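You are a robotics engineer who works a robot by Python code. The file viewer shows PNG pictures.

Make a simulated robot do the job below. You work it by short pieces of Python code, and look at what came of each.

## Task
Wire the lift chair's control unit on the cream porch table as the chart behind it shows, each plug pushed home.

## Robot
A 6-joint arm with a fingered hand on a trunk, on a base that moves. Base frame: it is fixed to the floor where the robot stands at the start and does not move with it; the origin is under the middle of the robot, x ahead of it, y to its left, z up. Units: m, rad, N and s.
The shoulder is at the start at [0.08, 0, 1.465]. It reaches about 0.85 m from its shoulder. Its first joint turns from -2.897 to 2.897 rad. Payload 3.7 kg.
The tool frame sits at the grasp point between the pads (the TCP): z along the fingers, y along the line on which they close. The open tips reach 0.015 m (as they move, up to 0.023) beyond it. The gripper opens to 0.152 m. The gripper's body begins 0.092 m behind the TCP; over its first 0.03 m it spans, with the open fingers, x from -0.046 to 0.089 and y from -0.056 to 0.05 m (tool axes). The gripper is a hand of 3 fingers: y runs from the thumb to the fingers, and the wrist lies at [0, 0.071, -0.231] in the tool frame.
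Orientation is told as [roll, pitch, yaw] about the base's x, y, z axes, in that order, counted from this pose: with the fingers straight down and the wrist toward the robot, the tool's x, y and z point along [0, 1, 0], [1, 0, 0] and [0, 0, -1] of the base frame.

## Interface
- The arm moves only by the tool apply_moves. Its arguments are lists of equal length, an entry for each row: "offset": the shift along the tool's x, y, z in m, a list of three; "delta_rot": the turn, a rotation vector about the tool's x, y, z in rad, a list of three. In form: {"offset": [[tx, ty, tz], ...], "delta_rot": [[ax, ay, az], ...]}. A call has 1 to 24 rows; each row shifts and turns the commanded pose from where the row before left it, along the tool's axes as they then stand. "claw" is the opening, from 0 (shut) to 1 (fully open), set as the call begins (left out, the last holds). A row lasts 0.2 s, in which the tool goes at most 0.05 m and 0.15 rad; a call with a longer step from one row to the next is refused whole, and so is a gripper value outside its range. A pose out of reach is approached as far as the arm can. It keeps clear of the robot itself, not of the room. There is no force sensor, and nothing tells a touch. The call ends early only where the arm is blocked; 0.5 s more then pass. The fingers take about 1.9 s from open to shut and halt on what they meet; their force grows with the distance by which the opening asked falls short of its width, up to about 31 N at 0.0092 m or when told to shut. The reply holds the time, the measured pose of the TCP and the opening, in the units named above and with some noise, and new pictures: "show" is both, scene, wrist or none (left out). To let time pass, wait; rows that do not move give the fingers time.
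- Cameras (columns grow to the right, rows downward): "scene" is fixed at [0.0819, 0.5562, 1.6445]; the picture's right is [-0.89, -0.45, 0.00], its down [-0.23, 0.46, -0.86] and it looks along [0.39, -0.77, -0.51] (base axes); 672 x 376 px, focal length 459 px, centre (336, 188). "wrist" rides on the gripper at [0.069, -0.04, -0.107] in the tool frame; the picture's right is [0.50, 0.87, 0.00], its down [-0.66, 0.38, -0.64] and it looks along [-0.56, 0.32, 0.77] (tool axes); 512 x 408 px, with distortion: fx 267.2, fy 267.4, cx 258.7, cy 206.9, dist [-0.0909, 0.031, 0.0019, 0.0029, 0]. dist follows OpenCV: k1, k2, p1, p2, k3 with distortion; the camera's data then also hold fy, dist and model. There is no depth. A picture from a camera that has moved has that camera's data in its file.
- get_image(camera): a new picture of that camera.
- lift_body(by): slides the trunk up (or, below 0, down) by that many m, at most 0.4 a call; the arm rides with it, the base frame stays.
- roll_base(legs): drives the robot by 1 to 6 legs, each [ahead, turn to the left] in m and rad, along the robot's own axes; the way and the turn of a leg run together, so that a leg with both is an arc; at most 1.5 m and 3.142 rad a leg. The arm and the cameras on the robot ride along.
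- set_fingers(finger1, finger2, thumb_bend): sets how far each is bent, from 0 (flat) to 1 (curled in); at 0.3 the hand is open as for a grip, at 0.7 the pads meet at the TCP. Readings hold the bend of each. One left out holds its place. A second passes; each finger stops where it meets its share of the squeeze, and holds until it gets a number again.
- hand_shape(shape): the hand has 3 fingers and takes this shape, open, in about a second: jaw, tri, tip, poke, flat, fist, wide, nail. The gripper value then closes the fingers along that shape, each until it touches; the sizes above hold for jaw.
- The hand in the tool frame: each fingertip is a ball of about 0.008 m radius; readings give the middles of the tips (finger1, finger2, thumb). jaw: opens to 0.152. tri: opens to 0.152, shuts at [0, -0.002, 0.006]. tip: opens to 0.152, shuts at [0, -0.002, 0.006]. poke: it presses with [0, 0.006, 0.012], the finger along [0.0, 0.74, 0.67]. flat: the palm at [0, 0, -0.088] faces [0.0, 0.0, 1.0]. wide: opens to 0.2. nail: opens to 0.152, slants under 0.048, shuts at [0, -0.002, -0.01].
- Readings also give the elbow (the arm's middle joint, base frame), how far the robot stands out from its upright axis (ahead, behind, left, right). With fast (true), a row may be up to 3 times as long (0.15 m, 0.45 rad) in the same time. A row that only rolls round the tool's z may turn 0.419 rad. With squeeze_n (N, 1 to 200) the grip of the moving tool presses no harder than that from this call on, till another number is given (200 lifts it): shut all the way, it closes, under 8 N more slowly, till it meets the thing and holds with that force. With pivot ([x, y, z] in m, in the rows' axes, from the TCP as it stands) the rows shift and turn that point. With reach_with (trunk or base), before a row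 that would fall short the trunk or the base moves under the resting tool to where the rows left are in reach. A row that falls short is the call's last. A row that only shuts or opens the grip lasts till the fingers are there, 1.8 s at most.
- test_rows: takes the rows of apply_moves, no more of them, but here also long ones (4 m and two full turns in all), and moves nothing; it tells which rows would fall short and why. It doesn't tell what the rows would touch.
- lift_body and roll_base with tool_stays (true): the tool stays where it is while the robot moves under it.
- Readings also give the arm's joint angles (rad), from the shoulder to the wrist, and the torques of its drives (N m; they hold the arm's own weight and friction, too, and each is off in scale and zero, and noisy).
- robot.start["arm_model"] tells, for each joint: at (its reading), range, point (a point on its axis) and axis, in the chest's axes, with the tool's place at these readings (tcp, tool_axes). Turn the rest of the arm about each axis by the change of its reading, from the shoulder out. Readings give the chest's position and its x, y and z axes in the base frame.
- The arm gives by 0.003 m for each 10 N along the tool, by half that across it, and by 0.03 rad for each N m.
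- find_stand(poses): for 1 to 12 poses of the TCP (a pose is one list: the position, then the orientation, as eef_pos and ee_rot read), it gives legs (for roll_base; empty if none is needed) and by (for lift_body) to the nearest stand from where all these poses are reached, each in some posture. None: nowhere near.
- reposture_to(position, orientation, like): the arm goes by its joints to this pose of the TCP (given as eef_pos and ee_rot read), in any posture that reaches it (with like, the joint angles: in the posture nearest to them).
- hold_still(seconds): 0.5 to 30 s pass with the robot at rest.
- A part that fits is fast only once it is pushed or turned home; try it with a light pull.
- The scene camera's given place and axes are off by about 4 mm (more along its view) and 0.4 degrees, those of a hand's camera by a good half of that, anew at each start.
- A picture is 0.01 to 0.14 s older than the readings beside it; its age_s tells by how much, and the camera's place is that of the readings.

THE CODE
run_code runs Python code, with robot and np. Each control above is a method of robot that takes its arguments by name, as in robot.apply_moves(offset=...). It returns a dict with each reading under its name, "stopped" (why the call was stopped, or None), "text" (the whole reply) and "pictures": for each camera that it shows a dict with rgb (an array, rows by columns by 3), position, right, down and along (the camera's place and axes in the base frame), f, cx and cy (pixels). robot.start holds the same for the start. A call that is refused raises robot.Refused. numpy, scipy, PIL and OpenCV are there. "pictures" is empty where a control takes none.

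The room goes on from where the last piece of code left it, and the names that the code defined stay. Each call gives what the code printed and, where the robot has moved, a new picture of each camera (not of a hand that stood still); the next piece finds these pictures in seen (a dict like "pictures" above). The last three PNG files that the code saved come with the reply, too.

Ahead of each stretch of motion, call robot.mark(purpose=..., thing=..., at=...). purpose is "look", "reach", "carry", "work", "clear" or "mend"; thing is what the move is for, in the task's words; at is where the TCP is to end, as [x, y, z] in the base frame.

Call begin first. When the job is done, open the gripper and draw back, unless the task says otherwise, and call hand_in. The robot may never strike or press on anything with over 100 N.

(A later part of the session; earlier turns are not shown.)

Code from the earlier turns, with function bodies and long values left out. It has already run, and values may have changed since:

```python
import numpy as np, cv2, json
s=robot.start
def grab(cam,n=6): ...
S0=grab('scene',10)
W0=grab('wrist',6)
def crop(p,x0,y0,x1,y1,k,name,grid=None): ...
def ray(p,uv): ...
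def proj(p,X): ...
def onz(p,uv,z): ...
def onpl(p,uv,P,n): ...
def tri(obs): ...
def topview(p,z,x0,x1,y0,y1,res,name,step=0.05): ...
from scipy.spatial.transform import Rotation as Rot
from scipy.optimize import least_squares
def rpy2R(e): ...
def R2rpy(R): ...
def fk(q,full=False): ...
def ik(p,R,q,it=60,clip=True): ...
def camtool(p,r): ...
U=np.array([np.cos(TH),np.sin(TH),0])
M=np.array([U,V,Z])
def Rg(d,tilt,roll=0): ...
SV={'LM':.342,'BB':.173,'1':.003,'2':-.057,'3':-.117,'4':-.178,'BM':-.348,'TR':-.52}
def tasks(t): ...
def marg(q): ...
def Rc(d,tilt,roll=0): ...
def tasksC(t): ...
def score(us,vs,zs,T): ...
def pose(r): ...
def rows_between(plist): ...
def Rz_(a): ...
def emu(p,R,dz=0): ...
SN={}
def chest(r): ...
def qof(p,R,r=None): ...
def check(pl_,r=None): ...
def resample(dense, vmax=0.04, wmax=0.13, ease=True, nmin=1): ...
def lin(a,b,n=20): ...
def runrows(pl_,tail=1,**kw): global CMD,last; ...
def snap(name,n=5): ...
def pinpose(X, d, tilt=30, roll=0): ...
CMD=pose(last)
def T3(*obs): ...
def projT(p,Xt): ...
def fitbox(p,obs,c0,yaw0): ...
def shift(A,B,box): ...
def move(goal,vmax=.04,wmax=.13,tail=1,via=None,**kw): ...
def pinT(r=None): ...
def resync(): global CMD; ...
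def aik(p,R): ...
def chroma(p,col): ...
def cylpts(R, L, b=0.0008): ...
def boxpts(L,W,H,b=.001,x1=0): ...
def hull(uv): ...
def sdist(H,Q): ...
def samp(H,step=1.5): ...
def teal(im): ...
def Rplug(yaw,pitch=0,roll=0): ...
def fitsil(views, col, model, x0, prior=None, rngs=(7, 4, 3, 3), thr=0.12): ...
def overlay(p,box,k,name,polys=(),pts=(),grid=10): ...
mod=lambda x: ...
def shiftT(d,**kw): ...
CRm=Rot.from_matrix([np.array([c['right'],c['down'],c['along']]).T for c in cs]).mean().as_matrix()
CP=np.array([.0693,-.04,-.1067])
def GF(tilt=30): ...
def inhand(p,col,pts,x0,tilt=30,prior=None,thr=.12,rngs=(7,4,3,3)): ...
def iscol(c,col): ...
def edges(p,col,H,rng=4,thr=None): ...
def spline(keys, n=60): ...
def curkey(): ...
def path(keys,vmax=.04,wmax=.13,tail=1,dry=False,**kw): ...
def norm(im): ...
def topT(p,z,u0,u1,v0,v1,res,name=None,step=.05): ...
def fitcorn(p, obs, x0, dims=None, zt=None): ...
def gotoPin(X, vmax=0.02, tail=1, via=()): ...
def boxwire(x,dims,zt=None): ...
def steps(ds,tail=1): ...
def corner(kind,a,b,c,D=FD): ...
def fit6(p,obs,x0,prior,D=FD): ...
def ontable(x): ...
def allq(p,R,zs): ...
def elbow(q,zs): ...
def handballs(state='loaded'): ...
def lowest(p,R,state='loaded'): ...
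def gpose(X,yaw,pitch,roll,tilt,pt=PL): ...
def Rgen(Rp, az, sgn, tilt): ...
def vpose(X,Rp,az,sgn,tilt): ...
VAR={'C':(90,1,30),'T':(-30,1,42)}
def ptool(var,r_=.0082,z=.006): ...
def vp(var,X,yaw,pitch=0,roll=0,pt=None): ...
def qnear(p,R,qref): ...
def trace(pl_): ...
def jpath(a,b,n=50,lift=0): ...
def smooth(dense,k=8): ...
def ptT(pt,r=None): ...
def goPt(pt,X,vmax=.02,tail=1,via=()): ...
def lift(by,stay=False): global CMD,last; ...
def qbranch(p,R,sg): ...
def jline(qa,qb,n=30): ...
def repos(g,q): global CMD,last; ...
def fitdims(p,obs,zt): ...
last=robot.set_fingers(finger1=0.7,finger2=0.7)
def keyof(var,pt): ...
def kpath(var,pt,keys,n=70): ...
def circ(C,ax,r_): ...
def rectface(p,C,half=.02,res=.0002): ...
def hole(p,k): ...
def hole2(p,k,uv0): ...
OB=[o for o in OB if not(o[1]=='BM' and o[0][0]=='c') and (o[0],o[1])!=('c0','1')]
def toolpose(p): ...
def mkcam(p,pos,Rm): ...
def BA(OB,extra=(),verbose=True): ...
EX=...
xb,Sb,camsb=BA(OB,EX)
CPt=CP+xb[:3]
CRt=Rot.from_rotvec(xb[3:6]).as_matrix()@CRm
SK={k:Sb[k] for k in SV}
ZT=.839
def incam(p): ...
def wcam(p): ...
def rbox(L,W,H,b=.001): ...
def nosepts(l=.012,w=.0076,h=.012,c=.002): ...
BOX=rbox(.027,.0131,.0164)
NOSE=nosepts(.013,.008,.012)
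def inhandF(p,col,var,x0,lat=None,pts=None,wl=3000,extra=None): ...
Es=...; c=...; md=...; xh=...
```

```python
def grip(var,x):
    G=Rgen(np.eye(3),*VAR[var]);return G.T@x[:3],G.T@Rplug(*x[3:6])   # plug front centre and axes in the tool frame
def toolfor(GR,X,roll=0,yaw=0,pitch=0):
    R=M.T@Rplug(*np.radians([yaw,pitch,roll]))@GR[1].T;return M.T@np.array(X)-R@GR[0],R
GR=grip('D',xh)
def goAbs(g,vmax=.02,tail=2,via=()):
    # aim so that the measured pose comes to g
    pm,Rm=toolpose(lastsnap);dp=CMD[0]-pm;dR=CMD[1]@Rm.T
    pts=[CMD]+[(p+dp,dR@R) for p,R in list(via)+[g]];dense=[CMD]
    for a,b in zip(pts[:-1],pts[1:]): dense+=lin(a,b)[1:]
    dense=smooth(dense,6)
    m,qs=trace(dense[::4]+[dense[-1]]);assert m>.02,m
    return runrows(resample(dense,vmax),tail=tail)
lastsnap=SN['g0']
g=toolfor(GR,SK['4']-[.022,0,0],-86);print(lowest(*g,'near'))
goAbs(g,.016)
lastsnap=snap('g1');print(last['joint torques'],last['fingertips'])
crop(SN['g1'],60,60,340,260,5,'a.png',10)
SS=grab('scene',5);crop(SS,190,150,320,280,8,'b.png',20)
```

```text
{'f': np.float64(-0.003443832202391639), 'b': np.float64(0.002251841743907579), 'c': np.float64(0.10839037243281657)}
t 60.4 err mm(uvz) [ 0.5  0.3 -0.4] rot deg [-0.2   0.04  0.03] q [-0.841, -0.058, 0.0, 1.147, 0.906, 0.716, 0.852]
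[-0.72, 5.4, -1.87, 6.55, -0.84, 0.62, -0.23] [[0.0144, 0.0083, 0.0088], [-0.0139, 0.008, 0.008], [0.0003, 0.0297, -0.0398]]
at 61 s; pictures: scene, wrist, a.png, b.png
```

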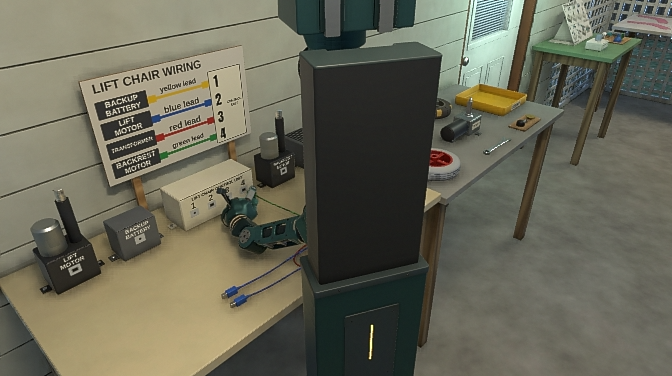

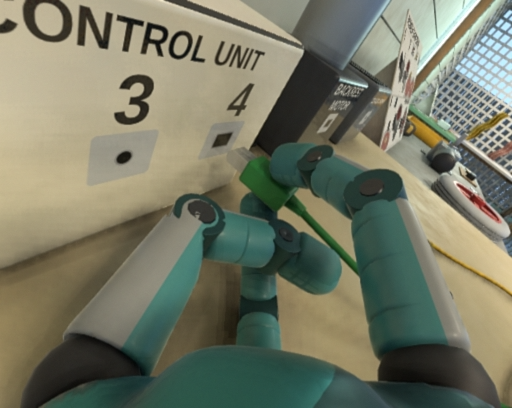

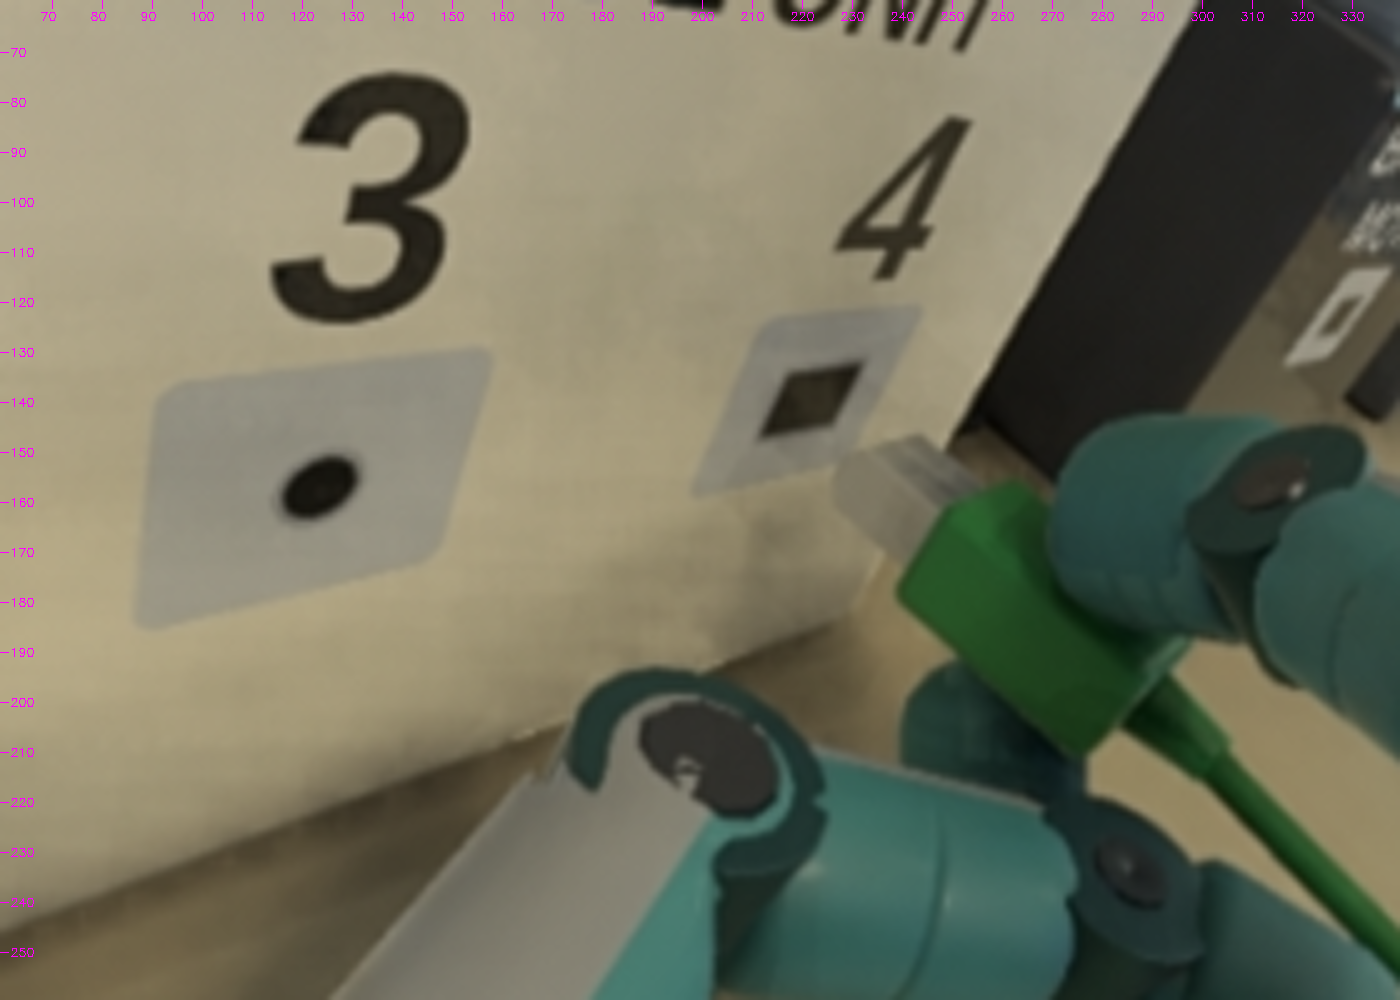

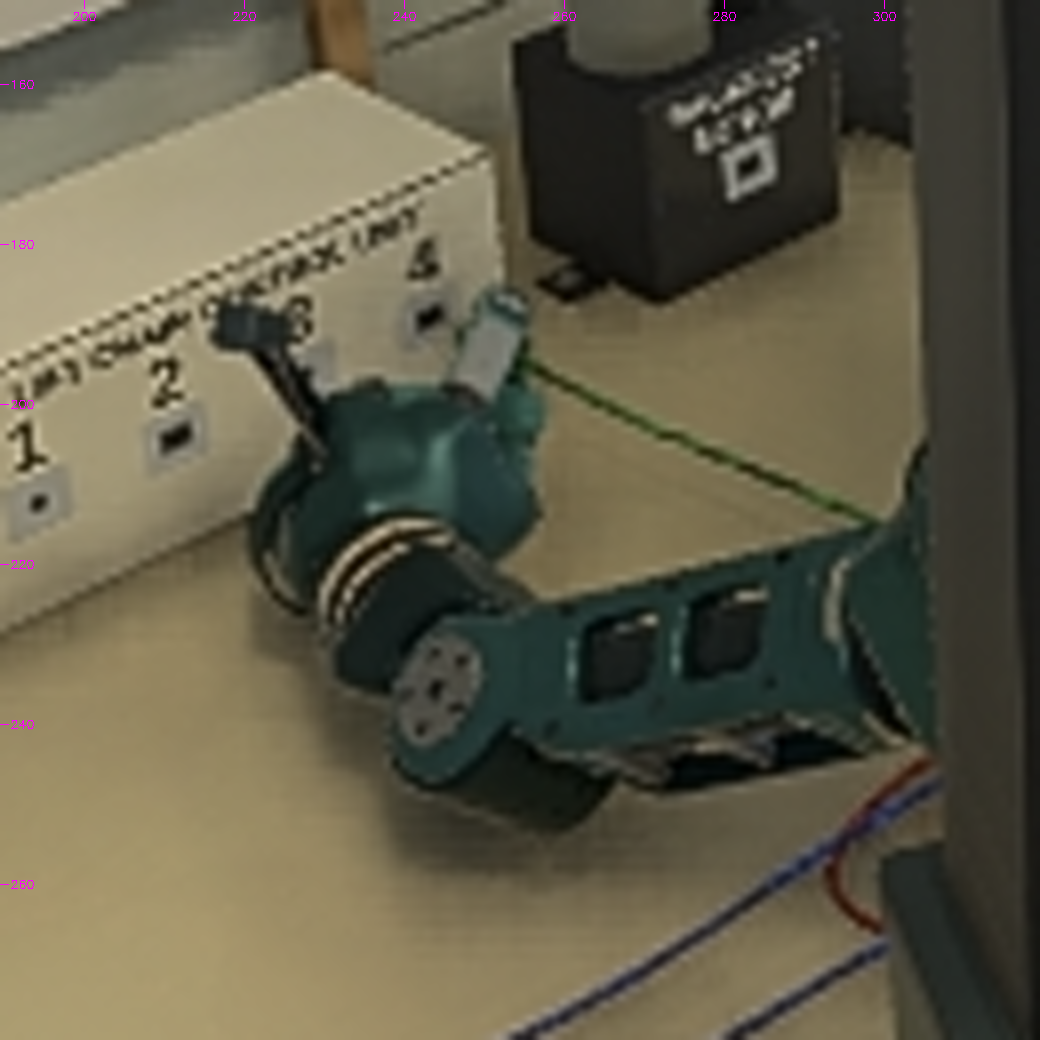

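```python
def addobs(n,ks):
    global OB
    c=wcam(SN[n]);OB=[o for o in OB if o[0]!=n]
    for k in ks:
        uv=projT(c,SK[k])[0];h=hole2(c,k,uv);print(n,k,np.round(h[0]-uv,2));OB.append((n,k,h[0]))
def locate(n,obs,sig=.0008):
    # camera pose from socket holes, with the arm's pose as prior
    c0=wcam(SN[n]);R0=np.array([c0['right'],c0['down'],c0['along']]).T
    mk=lambda d:mkcam(c0,c0['position']+d[:3],Rot.from_rotvec(d[3:]).as_matrix()@R0)
    f=lambda d:np.concatenate([(projT(mk(d),X)[0]-uv)/.2 for X,uv in obs]+[d[:3]/sig,d[3:]/.0015])
    o=least_squares(f,np.zeros(6),x_scale=.001);print('cam corr',M@o.x[:3]*1e3,np.degrees(o.x[3:]),'res',np.abs(o.fun[:-6]).max()*.2);return mk(o.x)
def plugworld(c,GR):
    Rt=np.array([c['right'],c['down'],c['along']]).T@CRt.T;pt=c['position']-Rt@CPt
    return M@(pt+Rt@GR[0]),M@Rt@GR[1]
def report(c,GR,k,l=.013):
    X,Rp=plugworld(c,GR);e=Rot.from_matrix(Rp).as_euler('ZYX',degrees=True);tip=X+Rp[:,0]*l
    print('front-sock',(X-SK[k])*1e3,'tip-sock',(tip-SK[k])*1e3,'yaw,pitch,roll',e*[1,-1,1]);return tip-SK[k]
addobs('g1',['3','4','BM'])
xb,Sb,camsb=BA(OB,EX);CPt=CP+xb[:3];CRt=Rot.from_rotvec(xb[3:6]).as_matrix()@CRm;SK={k:Sb[k] for k in SV}
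SN['g1']['behind']=lambda e:e[1]>190 and e[0]<280
for wl in(1,3000):
    xh,c,md,Es=inhandF(SN['g1'],'g','D',xh,wl=wl);GR=grip('D',xh);err=report(camsb['g1'],GR,'4')
X,Rp=plugworld(camsb['g1'],GR);adv=SK['4'][0]-X[0]-.011
ring=np.array([(0,a*.004,b*.006) for a,b in((1,1),(1,-1),(-1,-1),(-1,1))])
overlay(c,(195,115,300,215),12,'a.png',[hull(proj(c,md(xh))),hull(proj(c,md(xh,NOSE))),proj(c,md(xh,ring+[adv+.011,0,0]))])
```

```text
g1 3 [ 0.53 -0.27]
g1 4 [-0.26 -0.13]
g1 BM [-0.71  0.  ]
mount mm [-1.3748  0.4984 -0.1164] +- [0.552  0.4204 0.529 ] deg [-0.0445  0.0038 -0.0937] [0.052  0.0692 0.0893]
scene [ 0.7283  0.4283 -0.9225] [ 0.0768 -0.1451  0.264 ] plane [1.0042 0.0019 0.8893] [0.0009 0.0018 0.0006] cost 28.90393793465411 85
LM [1.0048 0.3494 0.8893]
BB [1.0045 0.179  0.8893]
1 [1.0041 0.0085 0.8893]
2 [ 1.0041 -0.0516  0.8893]
3 [ 1.0038 -0.1116  0.8893]
4 [ 1.0038 -0.1717  0.8893]
BM [ 1.0036 -0.3424  0.8893]
TR [ 1.0031 -0.5123  0.8893]
g1a [ 0.7378 -0.5179  0.8556]
g1b [ 0.7505 -0.5173  0.8557]
g1c [ 0.7507 -0.4909  0.856 ]
tc [ 0.5618 -0.6482  0.8392]
y1t [ 0.7764 -0.1939  0.8405]
y2t [ 0.7341 -0.194   0.8427]
[]
front [ 14.9447  -0.0329 -10.6453] ypr [0.2246 4.7812 1.1402] [(79, 0.14)] pinch rel [-16.2225  -0.1464   0.3647]
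front-sock [-24.0206   0.8463   0.5445] tip-sock [-11.066    1.9018   0.7976] yaw,pitch,roll [  4.6578   1.1154 -86.1404]
front [ 14.9249  -0.1339 -10.4677] ypr [0.0821 5.08   1.2552] [(77, 0.13)] pinch rel [-16.2158  -0.087    0.2696]
front-sock [-24.0422   1.0188   0.6537] tip-sock [-11.0939   2.1402   0.9421] yaw,pitch,roll [  4.9496   1.2714 -86.0438]
at 61 s; pictures: a.png
```

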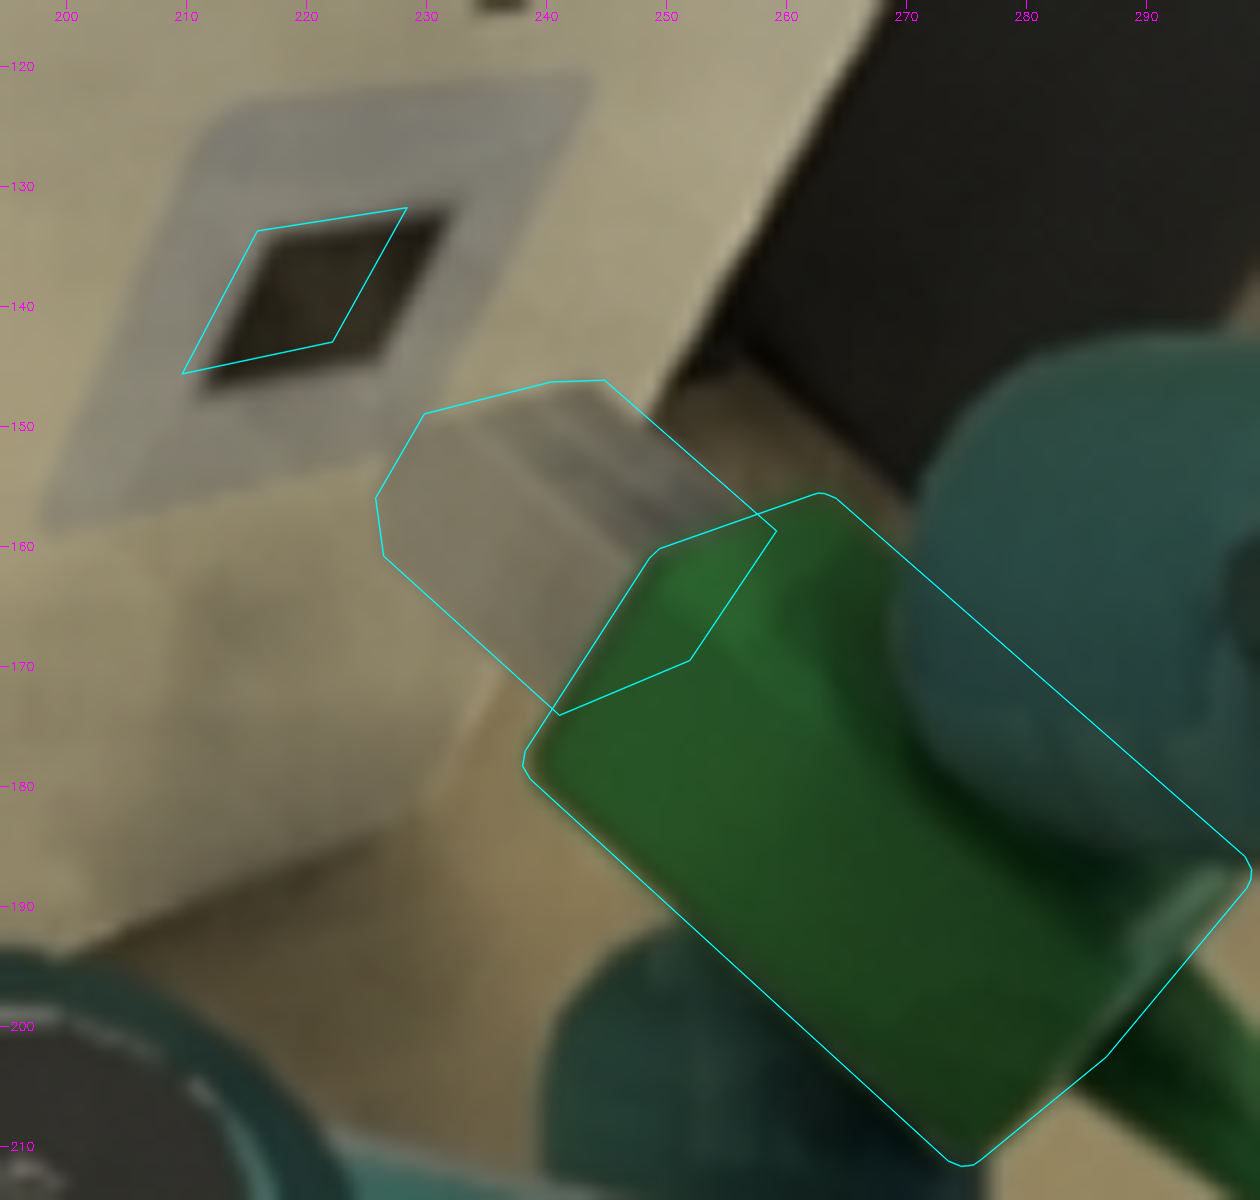

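```python
def correct(c,GR,k,gap,roll,yaw=0,pitch=0,l=.013,vmax=.006,tail=2,off=(0,0)):
    # move so that the plug's tip is gap before the socket's centre
    X,Rp=plugworld(c,GR);Rn=Rplug(*np.radians([yaw,pitch,roll]));dR=M.T@Rn@Rp.T@M
    tip=GR[0]+GR[1][:,0]*l;d=SK[k]+[-gap,*off]-(X+Rp[:,0]*l)
    R=dR@CMD[1];p=CMD[0]+CMD[1]@tip+M.T@d-R@tip
    return runrows(resample(lin(CMD,(p,R)),vmax,.04),tail=tail)
xh,c,md,Es=inhandF(SN['g1'],'g','D',xh,wl=1000);GR=grip('D',xh)
correct(camsb['g1'],GR,'4',.003,-86,yaw=1,pitch=.5)
lastsnap=snap('g2');print(last['joint torques'],last['fingertips'])
def hobs(n,ks):
    c=wcam(SN[n]);return [(SK[k],hole2(c,k,projT(c,SK[k])[0])[0]) for k in ks]
cc=locate('g2',hobs('g2',['3','BM']))
SN['g2']['behind']=lambda e:e[1]>190 and e[0]<280
xh,c,md,Es=inhandF(SN['g2'],'g','D',xh,wl=1000);GR=grip('D',xh);report(cc,GR,'4')
HO=np.array([(0,a*.0066,b*.0046) for a,b in((1,1),(1,-1),(-1,-1),(-1,1))])
overlay(c,(205,125,300,215),12,'a.png',[hull(proj(c,md(xh))),projT(cc,SK['4']+HO)])
crop(SN['g2'],205,125,270,180,20,'b.png',5)
```

```text
front [ 15.0072  -0.0094 -10.6617] ypr [0.0166 5.1631 1.1736] [(78, 0.12)] pinch rel [-16.2798  -0.2258   0.4966]
t 61.9 err mm(uvz) [-0.6  0.2 -0.2] rot deg [-0.11  0.04 -0.1 ] q [-0.871, 0.007, 0.0, 1.084, 1.026, 0.78, 0.763]
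[-0.63, 6.81, -1.87, 6.55, -1.01, 0.62, -0.2] [[0.0144, 0.0083, 0.0088], [-0.0139, 0.008, 0.008], [0.0003, 0.0297, -0.0398]]
cam corr [-0.2279  0.7822 -0.0433] [-0.0137  0.0077 -0.0161] res 0.050322160135579
front [ 14.9702  -0.1025 -10.0775] ypr [-0.0806  6.8886  1.2794] [(84, 0.13)] pinch rel [-16.2906  -0.1614   0.401 ]
front-sock [-16.1171   0.9239  -0.4799] tip-sock [-3.1316  1.5121 -0.3084] yaw,pitch,roll [  2.5938   0.7561 -85.8131]
at 62 s; pictures: scene, wrist, a.png, b.png
```

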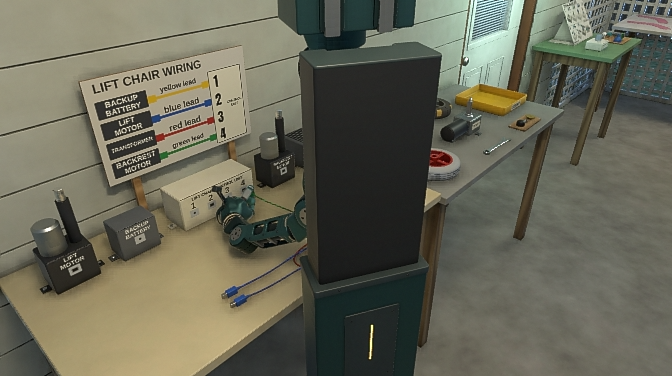

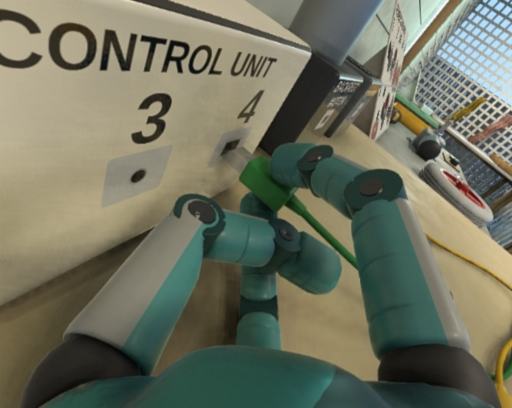

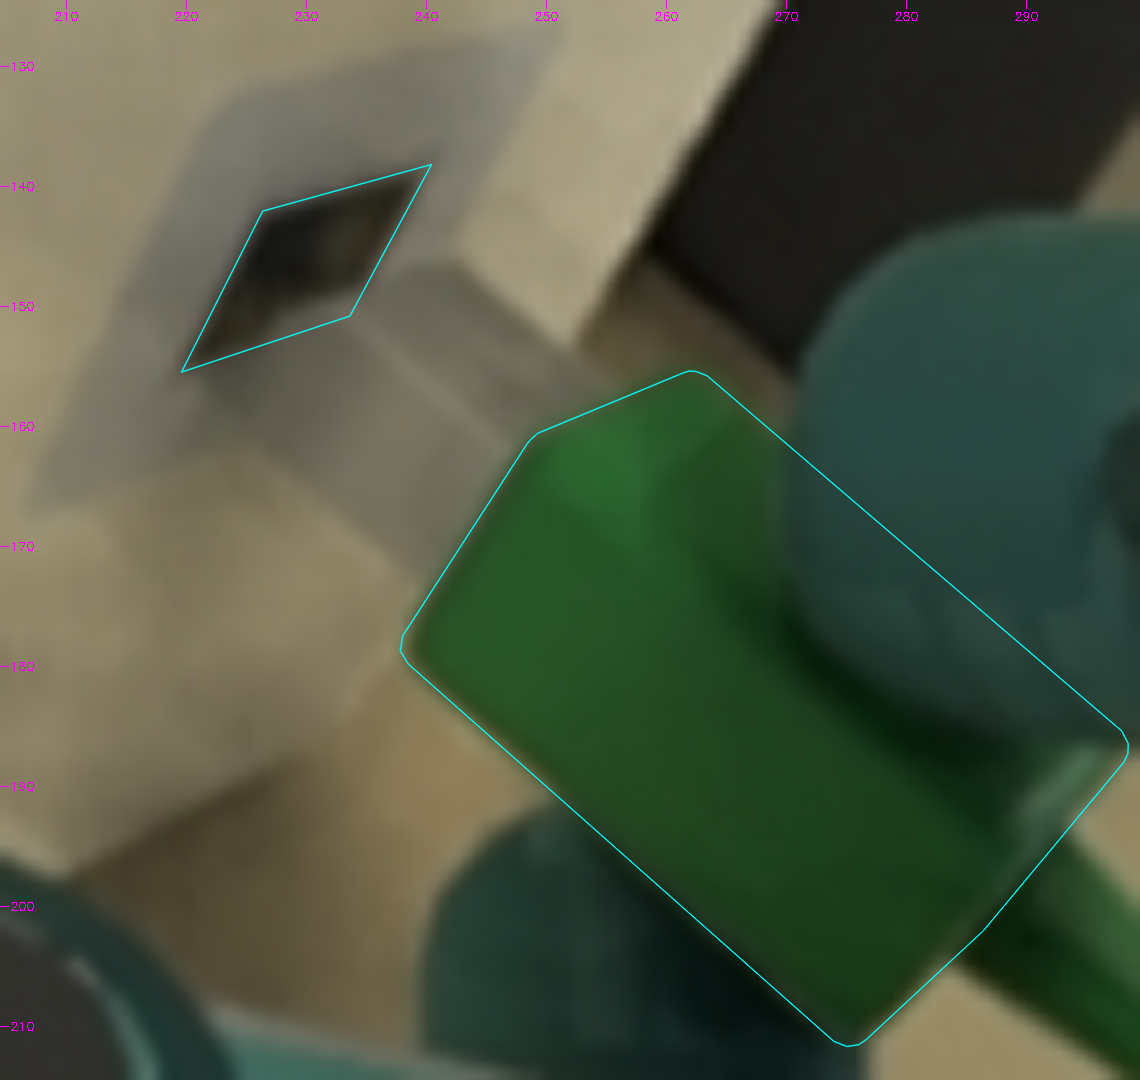

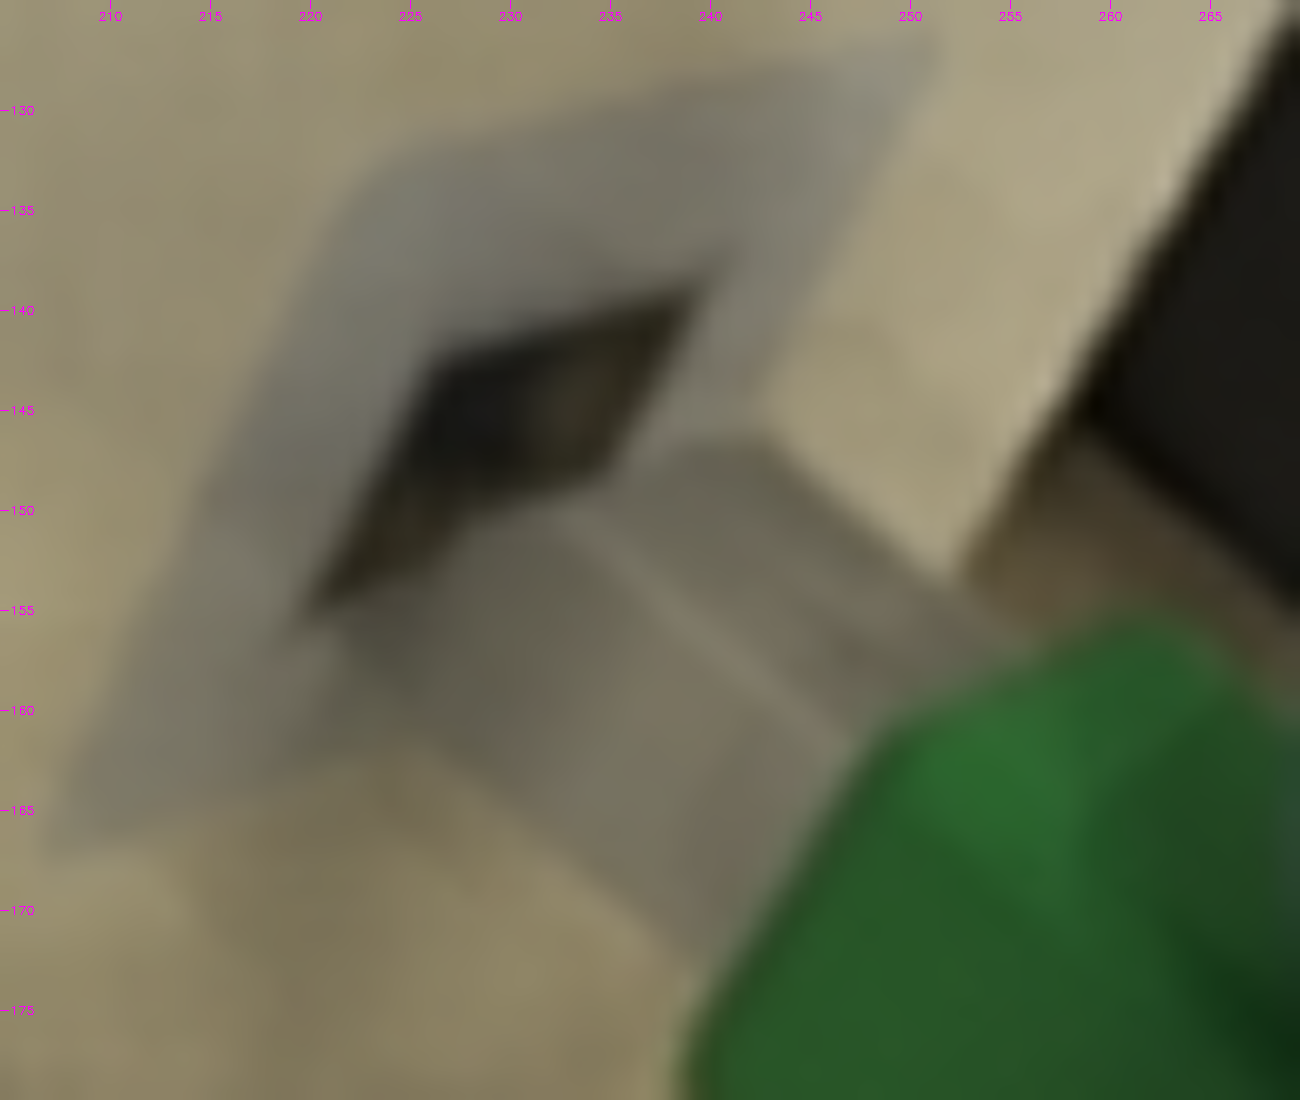

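```python
robot.mark(purpose='work',thing='green lead plug into socket 4',at=(CMD[0]+U*.016).tolist())
steps([[.0007,-.0018,.0002],[.003,0,0],[.0035,0,0]],tail=1)
def look(n,col,var,k,ks,l=.013):
    global lastsnap,xh,GR,cc
    lastsnap=snap(n);print('torq',last['joint torques'],last['fingertips'][:2])
    cc=locate(n,hobs(n,ks))
    SN[n]['behind']=lambda e:e[1]>190 and e[0]<280
    xh,c,md,Es=inhandF(SN[n],col,var,xh,wl=1000);GR=grip(var,xh);report(cc,GR,k,l)
    overlay(c,(205,125,310,220),11,'a.png',[hull(proj(c,md(xh))),projT(cc,SK[k]+HO)])
look('g3','g','D','4',['3','BM'])
```

```text
t 62.9 err mm(uvz) [-0.5 -0.3  0.9] rot deg [-0.14 -0.12 -0.05] q [-0.848, 0.026, 0.0, 1.065, 1.004, 0.764, 0.778]
torq [-0.83, 6.8, -1.92, 6.59, -0.98, 0.44, -0.21] [[0.0128, 0.007, 0.0078], [-0.0129, 0.008, 0.0081]]
cam corr [-0.4553  0.1665 -0.4412] [ 0.0141  0.0078 -0.0087] res 0.011866484794722965
front [12.0995  2.4744 -8.5794] ypr [ 2.9038 23.2329  0.2363] [(74, 0.3)] pinch rel [-13.0573  -1.7441   3.1065]
front-sock [-11.2265  -0.7213  -1.8054] tip-sock [ 1.0565  3.529  -2.0551] yaw,pitch,roll [ 19.0871  -1.1002 -86.1048]
at 63 s; pictures: scene, wrist, a.png
```

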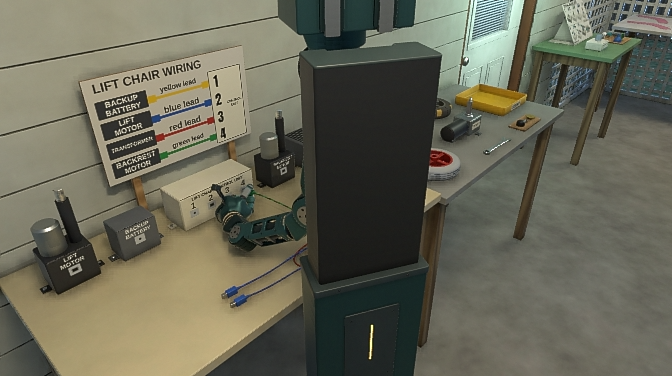

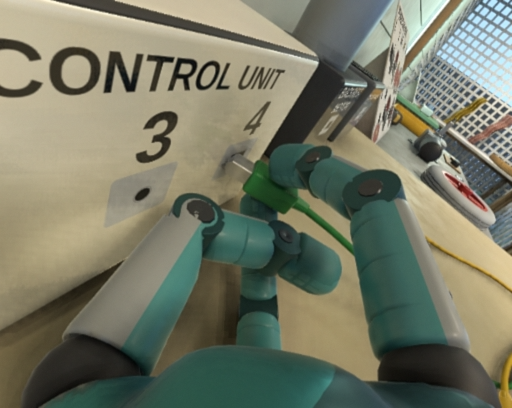

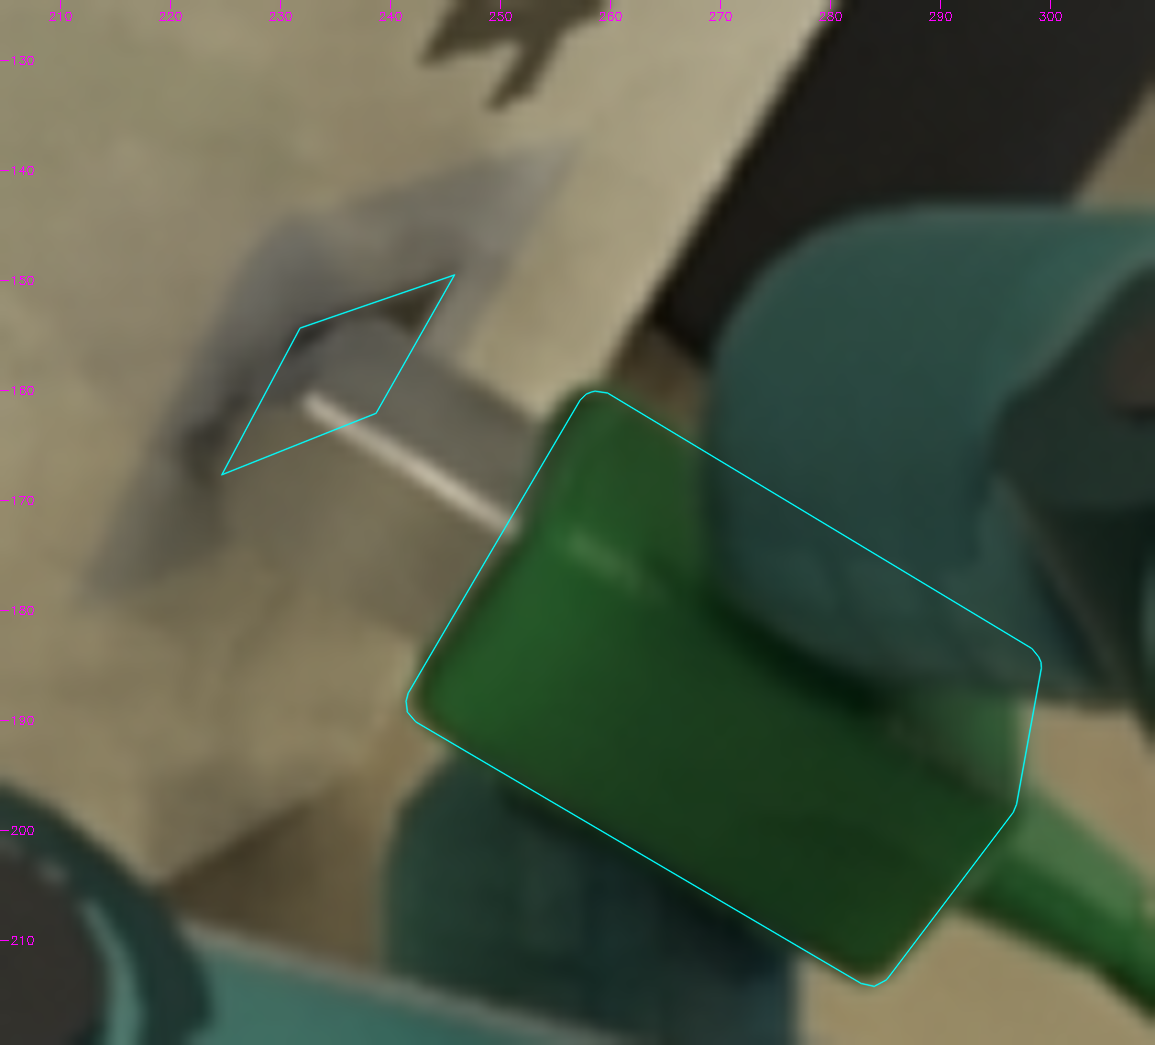

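```python
import inspect
p=snap('g3b')
crop(p,0,0,512,408,2,'a.png',20)
crop(p,195,115,320,225,9,'b.png',10)
s=grab('scene',3)
crop(s,0,0,672,376,2,'c.png',40)
print(last['text'])
print(BOX.shape,NOSE.shape,xh,GR)
```

```text
t: 62.9
eef_pos: [0.9044, -0.4145, 0.8906]
ee_rot: [1.536, 0.038, -2.818]
opening: 0.0393
shape: fingers
bend: [0.66, 0.66, 1.0]
fingertips: [[0.0128, 0.007, 0.0078], [-0.0129, 0.008, 0.0081], [0.0003, 0.0297, -0.0398]]
joint angles: [-0.848, 0.026, 0.0, 1.065, 1.004, 0.764, 0.778]
joint torques: [-0.83, 6.8, -1.92, 6.59, -0.98, 0.44, -0.21]
elbow: [0.55, -0.234, 1.0491]
joints allow a turn about the tool's z of: [0.175, -1.047]
trunk travel left (down, up): [-0.748, 0.092]
robot x, y, heading: [0.4469, -0.1833, -0.772]
stands out: [0.507, 0.268, 0.304, 0.304]
chest position: [0.4479, -0.1829, 1.3874]
chest axes: [[0.7149, -0.6992, 0.0], [0.6992, 0.7149, -0.0001], [0.0001, 0.0, 1.0]]
(104, 3) (12, 3) [ 0.0121  0.0025 -0.0086  0.0507  0.4055  0.0041] (array([-0.0025, -0.0043,  0.0142]), array([[-0.0466, -0.9986,  0.0241],
       [-0.966 ,  0.0389, -0.2555],
       [ 0.2542, -0.0352, -0.9665]]))
at 63 s; pictures: a.png, b.png, c.png
```

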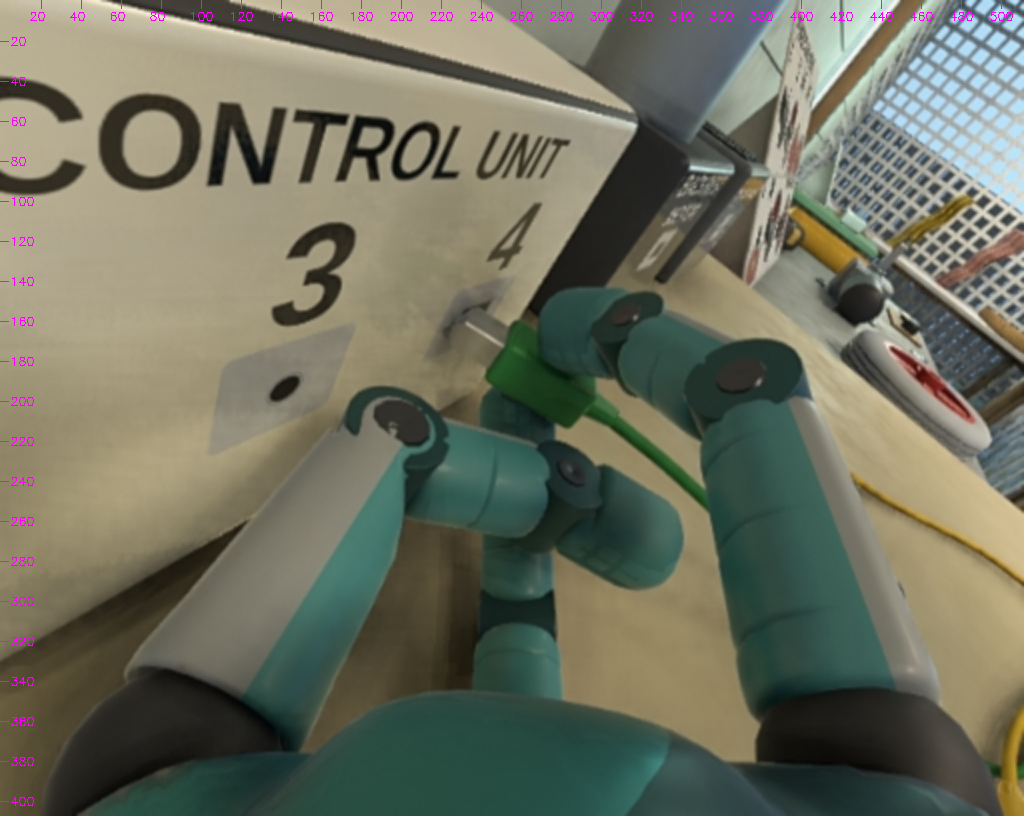

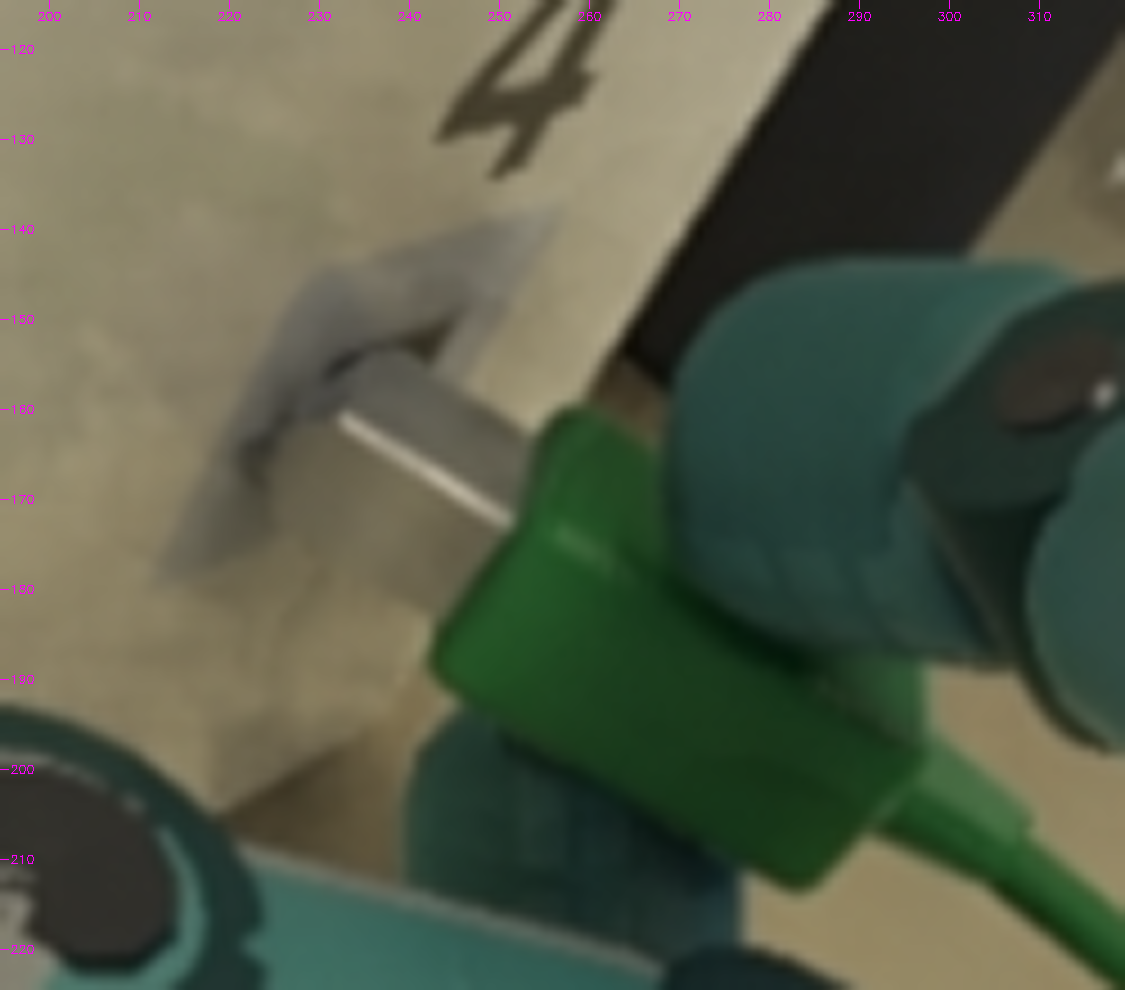

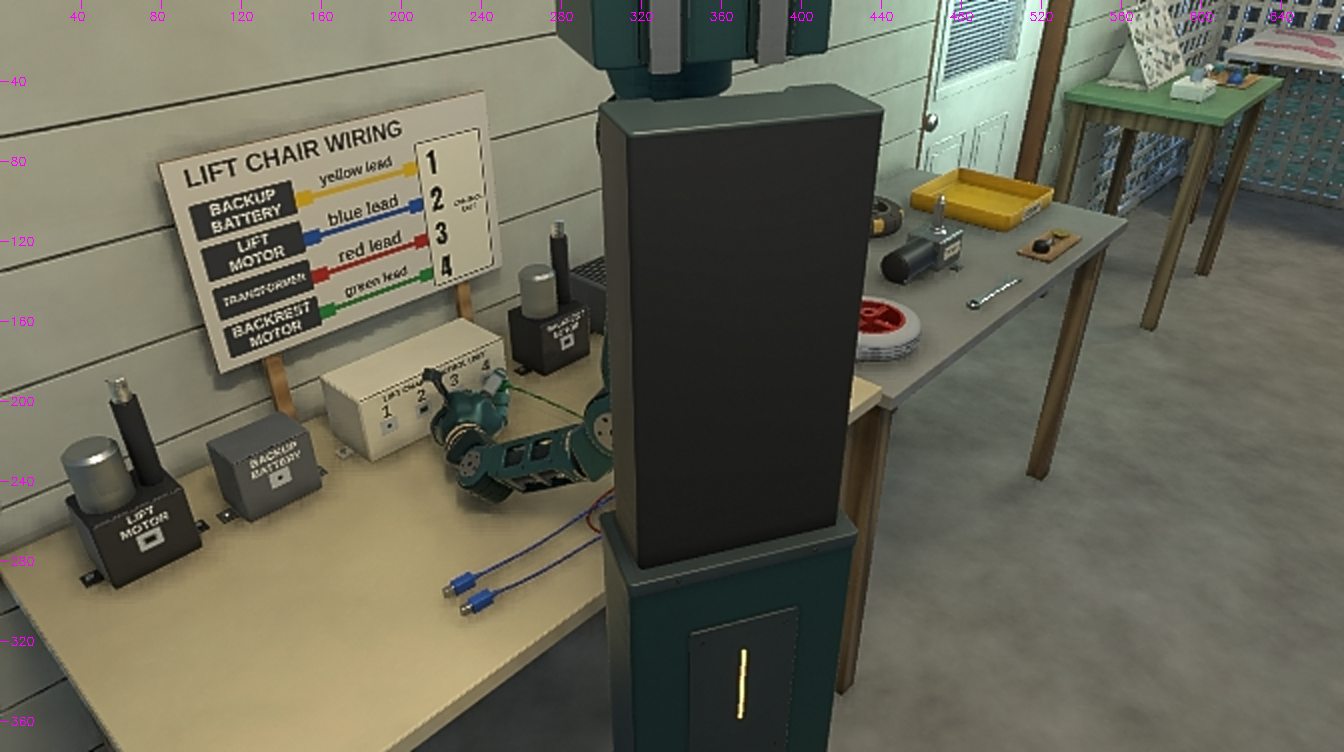

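```python
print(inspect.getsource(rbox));print(NOSE*1e3);print(BOX.min(0),BOX.max(0));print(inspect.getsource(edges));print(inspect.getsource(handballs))
n='g3b';lastsnap=SN[n]
cc=locate(n,hobs(n,['3']))
SN[n]['behind']=lambda e:e[1]>190 and e[0]<280
xh,c,md,Es=inhandF(SN[n],'green',"D",xh,wl=1000);GR=grip('D',xh);report(cc,GR,'4')
overlay(c,(205,125,310,220),11,'a.png',[hull(proj(c,md(xh))),projT(cc,SK['4']+HO),hull(proj(c,md(xh,NOSE)))],Es[0])
```

```text
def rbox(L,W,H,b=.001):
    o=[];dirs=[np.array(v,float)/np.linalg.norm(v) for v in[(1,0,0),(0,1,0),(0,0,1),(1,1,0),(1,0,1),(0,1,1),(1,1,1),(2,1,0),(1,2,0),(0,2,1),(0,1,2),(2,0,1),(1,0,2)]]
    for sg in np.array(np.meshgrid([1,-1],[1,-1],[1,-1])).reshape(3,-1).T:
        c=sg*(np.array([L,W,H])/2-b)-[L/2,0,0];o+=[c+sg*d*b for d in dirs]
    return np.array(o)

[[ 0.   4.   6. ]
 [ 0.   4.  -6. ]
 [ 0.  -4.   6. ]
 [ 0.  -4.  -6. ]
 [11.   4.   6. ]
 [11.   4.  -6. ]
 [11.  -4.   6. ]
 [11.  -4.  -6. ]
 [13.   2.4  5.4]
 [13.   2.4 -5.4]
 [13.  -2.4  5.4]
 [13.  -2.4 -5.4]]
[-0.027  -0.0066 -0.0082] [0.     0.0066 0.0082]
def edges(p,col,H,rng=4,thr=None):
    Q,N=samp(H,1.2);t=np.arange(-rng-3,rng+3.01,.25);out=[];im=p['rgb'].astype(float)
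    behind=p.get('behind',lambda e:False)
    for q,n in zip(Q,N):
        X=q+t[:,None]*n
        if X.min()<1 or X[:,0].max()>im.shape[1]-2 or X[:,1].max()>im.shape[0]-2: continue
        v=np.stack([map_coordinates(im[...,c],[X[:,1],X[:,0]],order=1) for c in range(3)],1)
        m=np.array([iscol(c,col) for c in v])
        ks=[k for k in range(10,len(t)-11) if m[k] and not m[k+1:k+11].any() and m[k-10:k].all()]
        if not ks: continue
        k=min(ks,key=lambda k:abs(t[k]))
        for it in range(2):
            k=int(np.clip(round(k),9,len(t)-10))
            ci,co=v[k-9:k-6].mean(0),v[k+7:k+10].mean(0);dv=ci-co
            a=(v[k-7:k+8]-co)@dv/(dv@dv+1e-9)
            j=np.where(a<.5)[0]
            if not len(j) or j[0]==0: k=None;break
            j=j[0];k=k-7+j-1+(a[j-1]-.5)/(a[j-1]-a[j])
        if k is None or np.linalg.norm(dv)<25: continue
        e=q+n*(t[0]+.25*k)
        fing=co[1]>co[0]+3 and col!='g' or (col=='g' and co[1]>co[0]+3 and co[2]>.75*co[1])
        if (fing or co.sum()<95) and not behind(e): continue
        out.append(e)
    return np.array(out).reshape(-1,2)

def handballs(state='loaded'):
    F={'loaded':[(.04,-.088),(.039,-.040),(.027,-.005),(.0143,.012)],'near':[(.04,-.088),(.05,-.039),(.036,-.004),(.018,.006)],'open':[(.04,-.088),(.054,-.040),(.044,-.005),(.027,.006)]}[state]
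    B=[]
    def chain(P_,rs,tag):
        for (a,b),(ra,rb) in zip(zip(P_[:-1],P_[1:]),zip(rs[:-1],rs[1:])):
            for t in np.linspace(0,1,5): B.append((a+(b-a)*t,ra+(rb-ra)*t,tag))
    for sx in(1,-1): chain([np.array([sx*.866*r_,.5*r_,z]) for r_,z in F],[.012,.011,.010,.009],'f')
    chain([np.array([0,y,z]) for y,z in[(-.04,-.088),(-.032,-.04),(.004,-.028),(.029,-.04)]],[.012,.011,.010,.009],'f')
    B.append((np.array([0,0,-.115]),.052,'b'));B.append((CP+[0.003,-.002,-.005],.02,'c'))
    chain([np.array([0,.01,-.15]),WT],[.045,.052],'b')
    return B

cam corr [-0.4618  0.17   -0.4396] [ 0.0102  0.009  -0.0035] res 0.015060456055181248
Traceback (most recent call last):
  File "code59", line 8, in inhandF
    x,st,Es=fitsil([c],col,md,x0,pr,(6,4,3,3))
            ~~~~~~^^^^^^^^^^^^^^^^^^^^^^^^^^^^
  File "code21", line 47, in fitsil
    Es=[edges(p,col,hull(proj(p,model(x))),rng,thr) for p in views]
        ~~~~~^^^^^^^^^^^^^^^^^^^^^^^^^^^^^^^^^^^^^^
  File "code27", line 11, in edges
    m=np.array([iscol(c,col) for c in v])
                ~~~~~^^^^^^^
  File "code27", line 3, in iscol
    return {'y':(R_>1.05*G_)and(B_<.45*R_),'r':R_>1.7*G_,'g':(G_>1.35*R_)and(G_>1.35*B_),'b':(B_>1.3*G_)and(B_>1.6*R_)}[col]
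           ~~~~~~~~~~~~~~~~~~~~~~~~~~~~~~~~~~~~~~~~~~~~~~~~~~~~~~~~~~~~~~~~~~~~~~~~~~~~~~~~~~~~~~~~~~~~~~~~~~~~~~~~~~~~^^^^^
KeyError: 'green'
at 63 s; pictures: none, as the robot has not moved
```

```python
xh,c,md,Es=inhandF(SN[n],'g',"D",xh,wl=1000);GR=grip('D',xh);report(cc,GR,'4')
overlay(c,(205,125,310,220),11,'a.png',[hull(proj(c,md(xh))),projT(cc,SK['4']+HO),hull(proj(c,md(xh,NOSE)))],Es[0])
for k in ['g1','g2']:
    if k in SN: crop(SN[k],205,125,310,220,11,{'g1':'b.png','g2':'c.png'}[k],10)
print(list(SN))
```

```text
front [12.0768  2.4381 -8.518 ] ypr [ 2.9324 23.2478  0.2238] [(75, 0.26)] pinch rel [-13.059   -1.7033   3.0436]
front-sock [-11.241   -0.6586  -1.7564] tip-sock [ 1.0403  3.5962 -2.0121] yaw,pitch,roll [ 19.1087  -1.127  -86.1095]
['a0', 'a1', 'b0', 'b1', 'b2', 'b3', 'c0', 'c1', 'c2', 'c3', 'd0', 'd1', 'd2', 'd3', 'd4', 'd5', 'e0', 'e1', 'e2', 'e3', 'e4', 'f0', 'f1', 'f2', 'f3', 'f4', 'f5', 'g0', 'S0', 'W0', 'g1', 'g2', 'g3', 'g3b']
at 63 s; pictures: a.png, b.png, c.png
```

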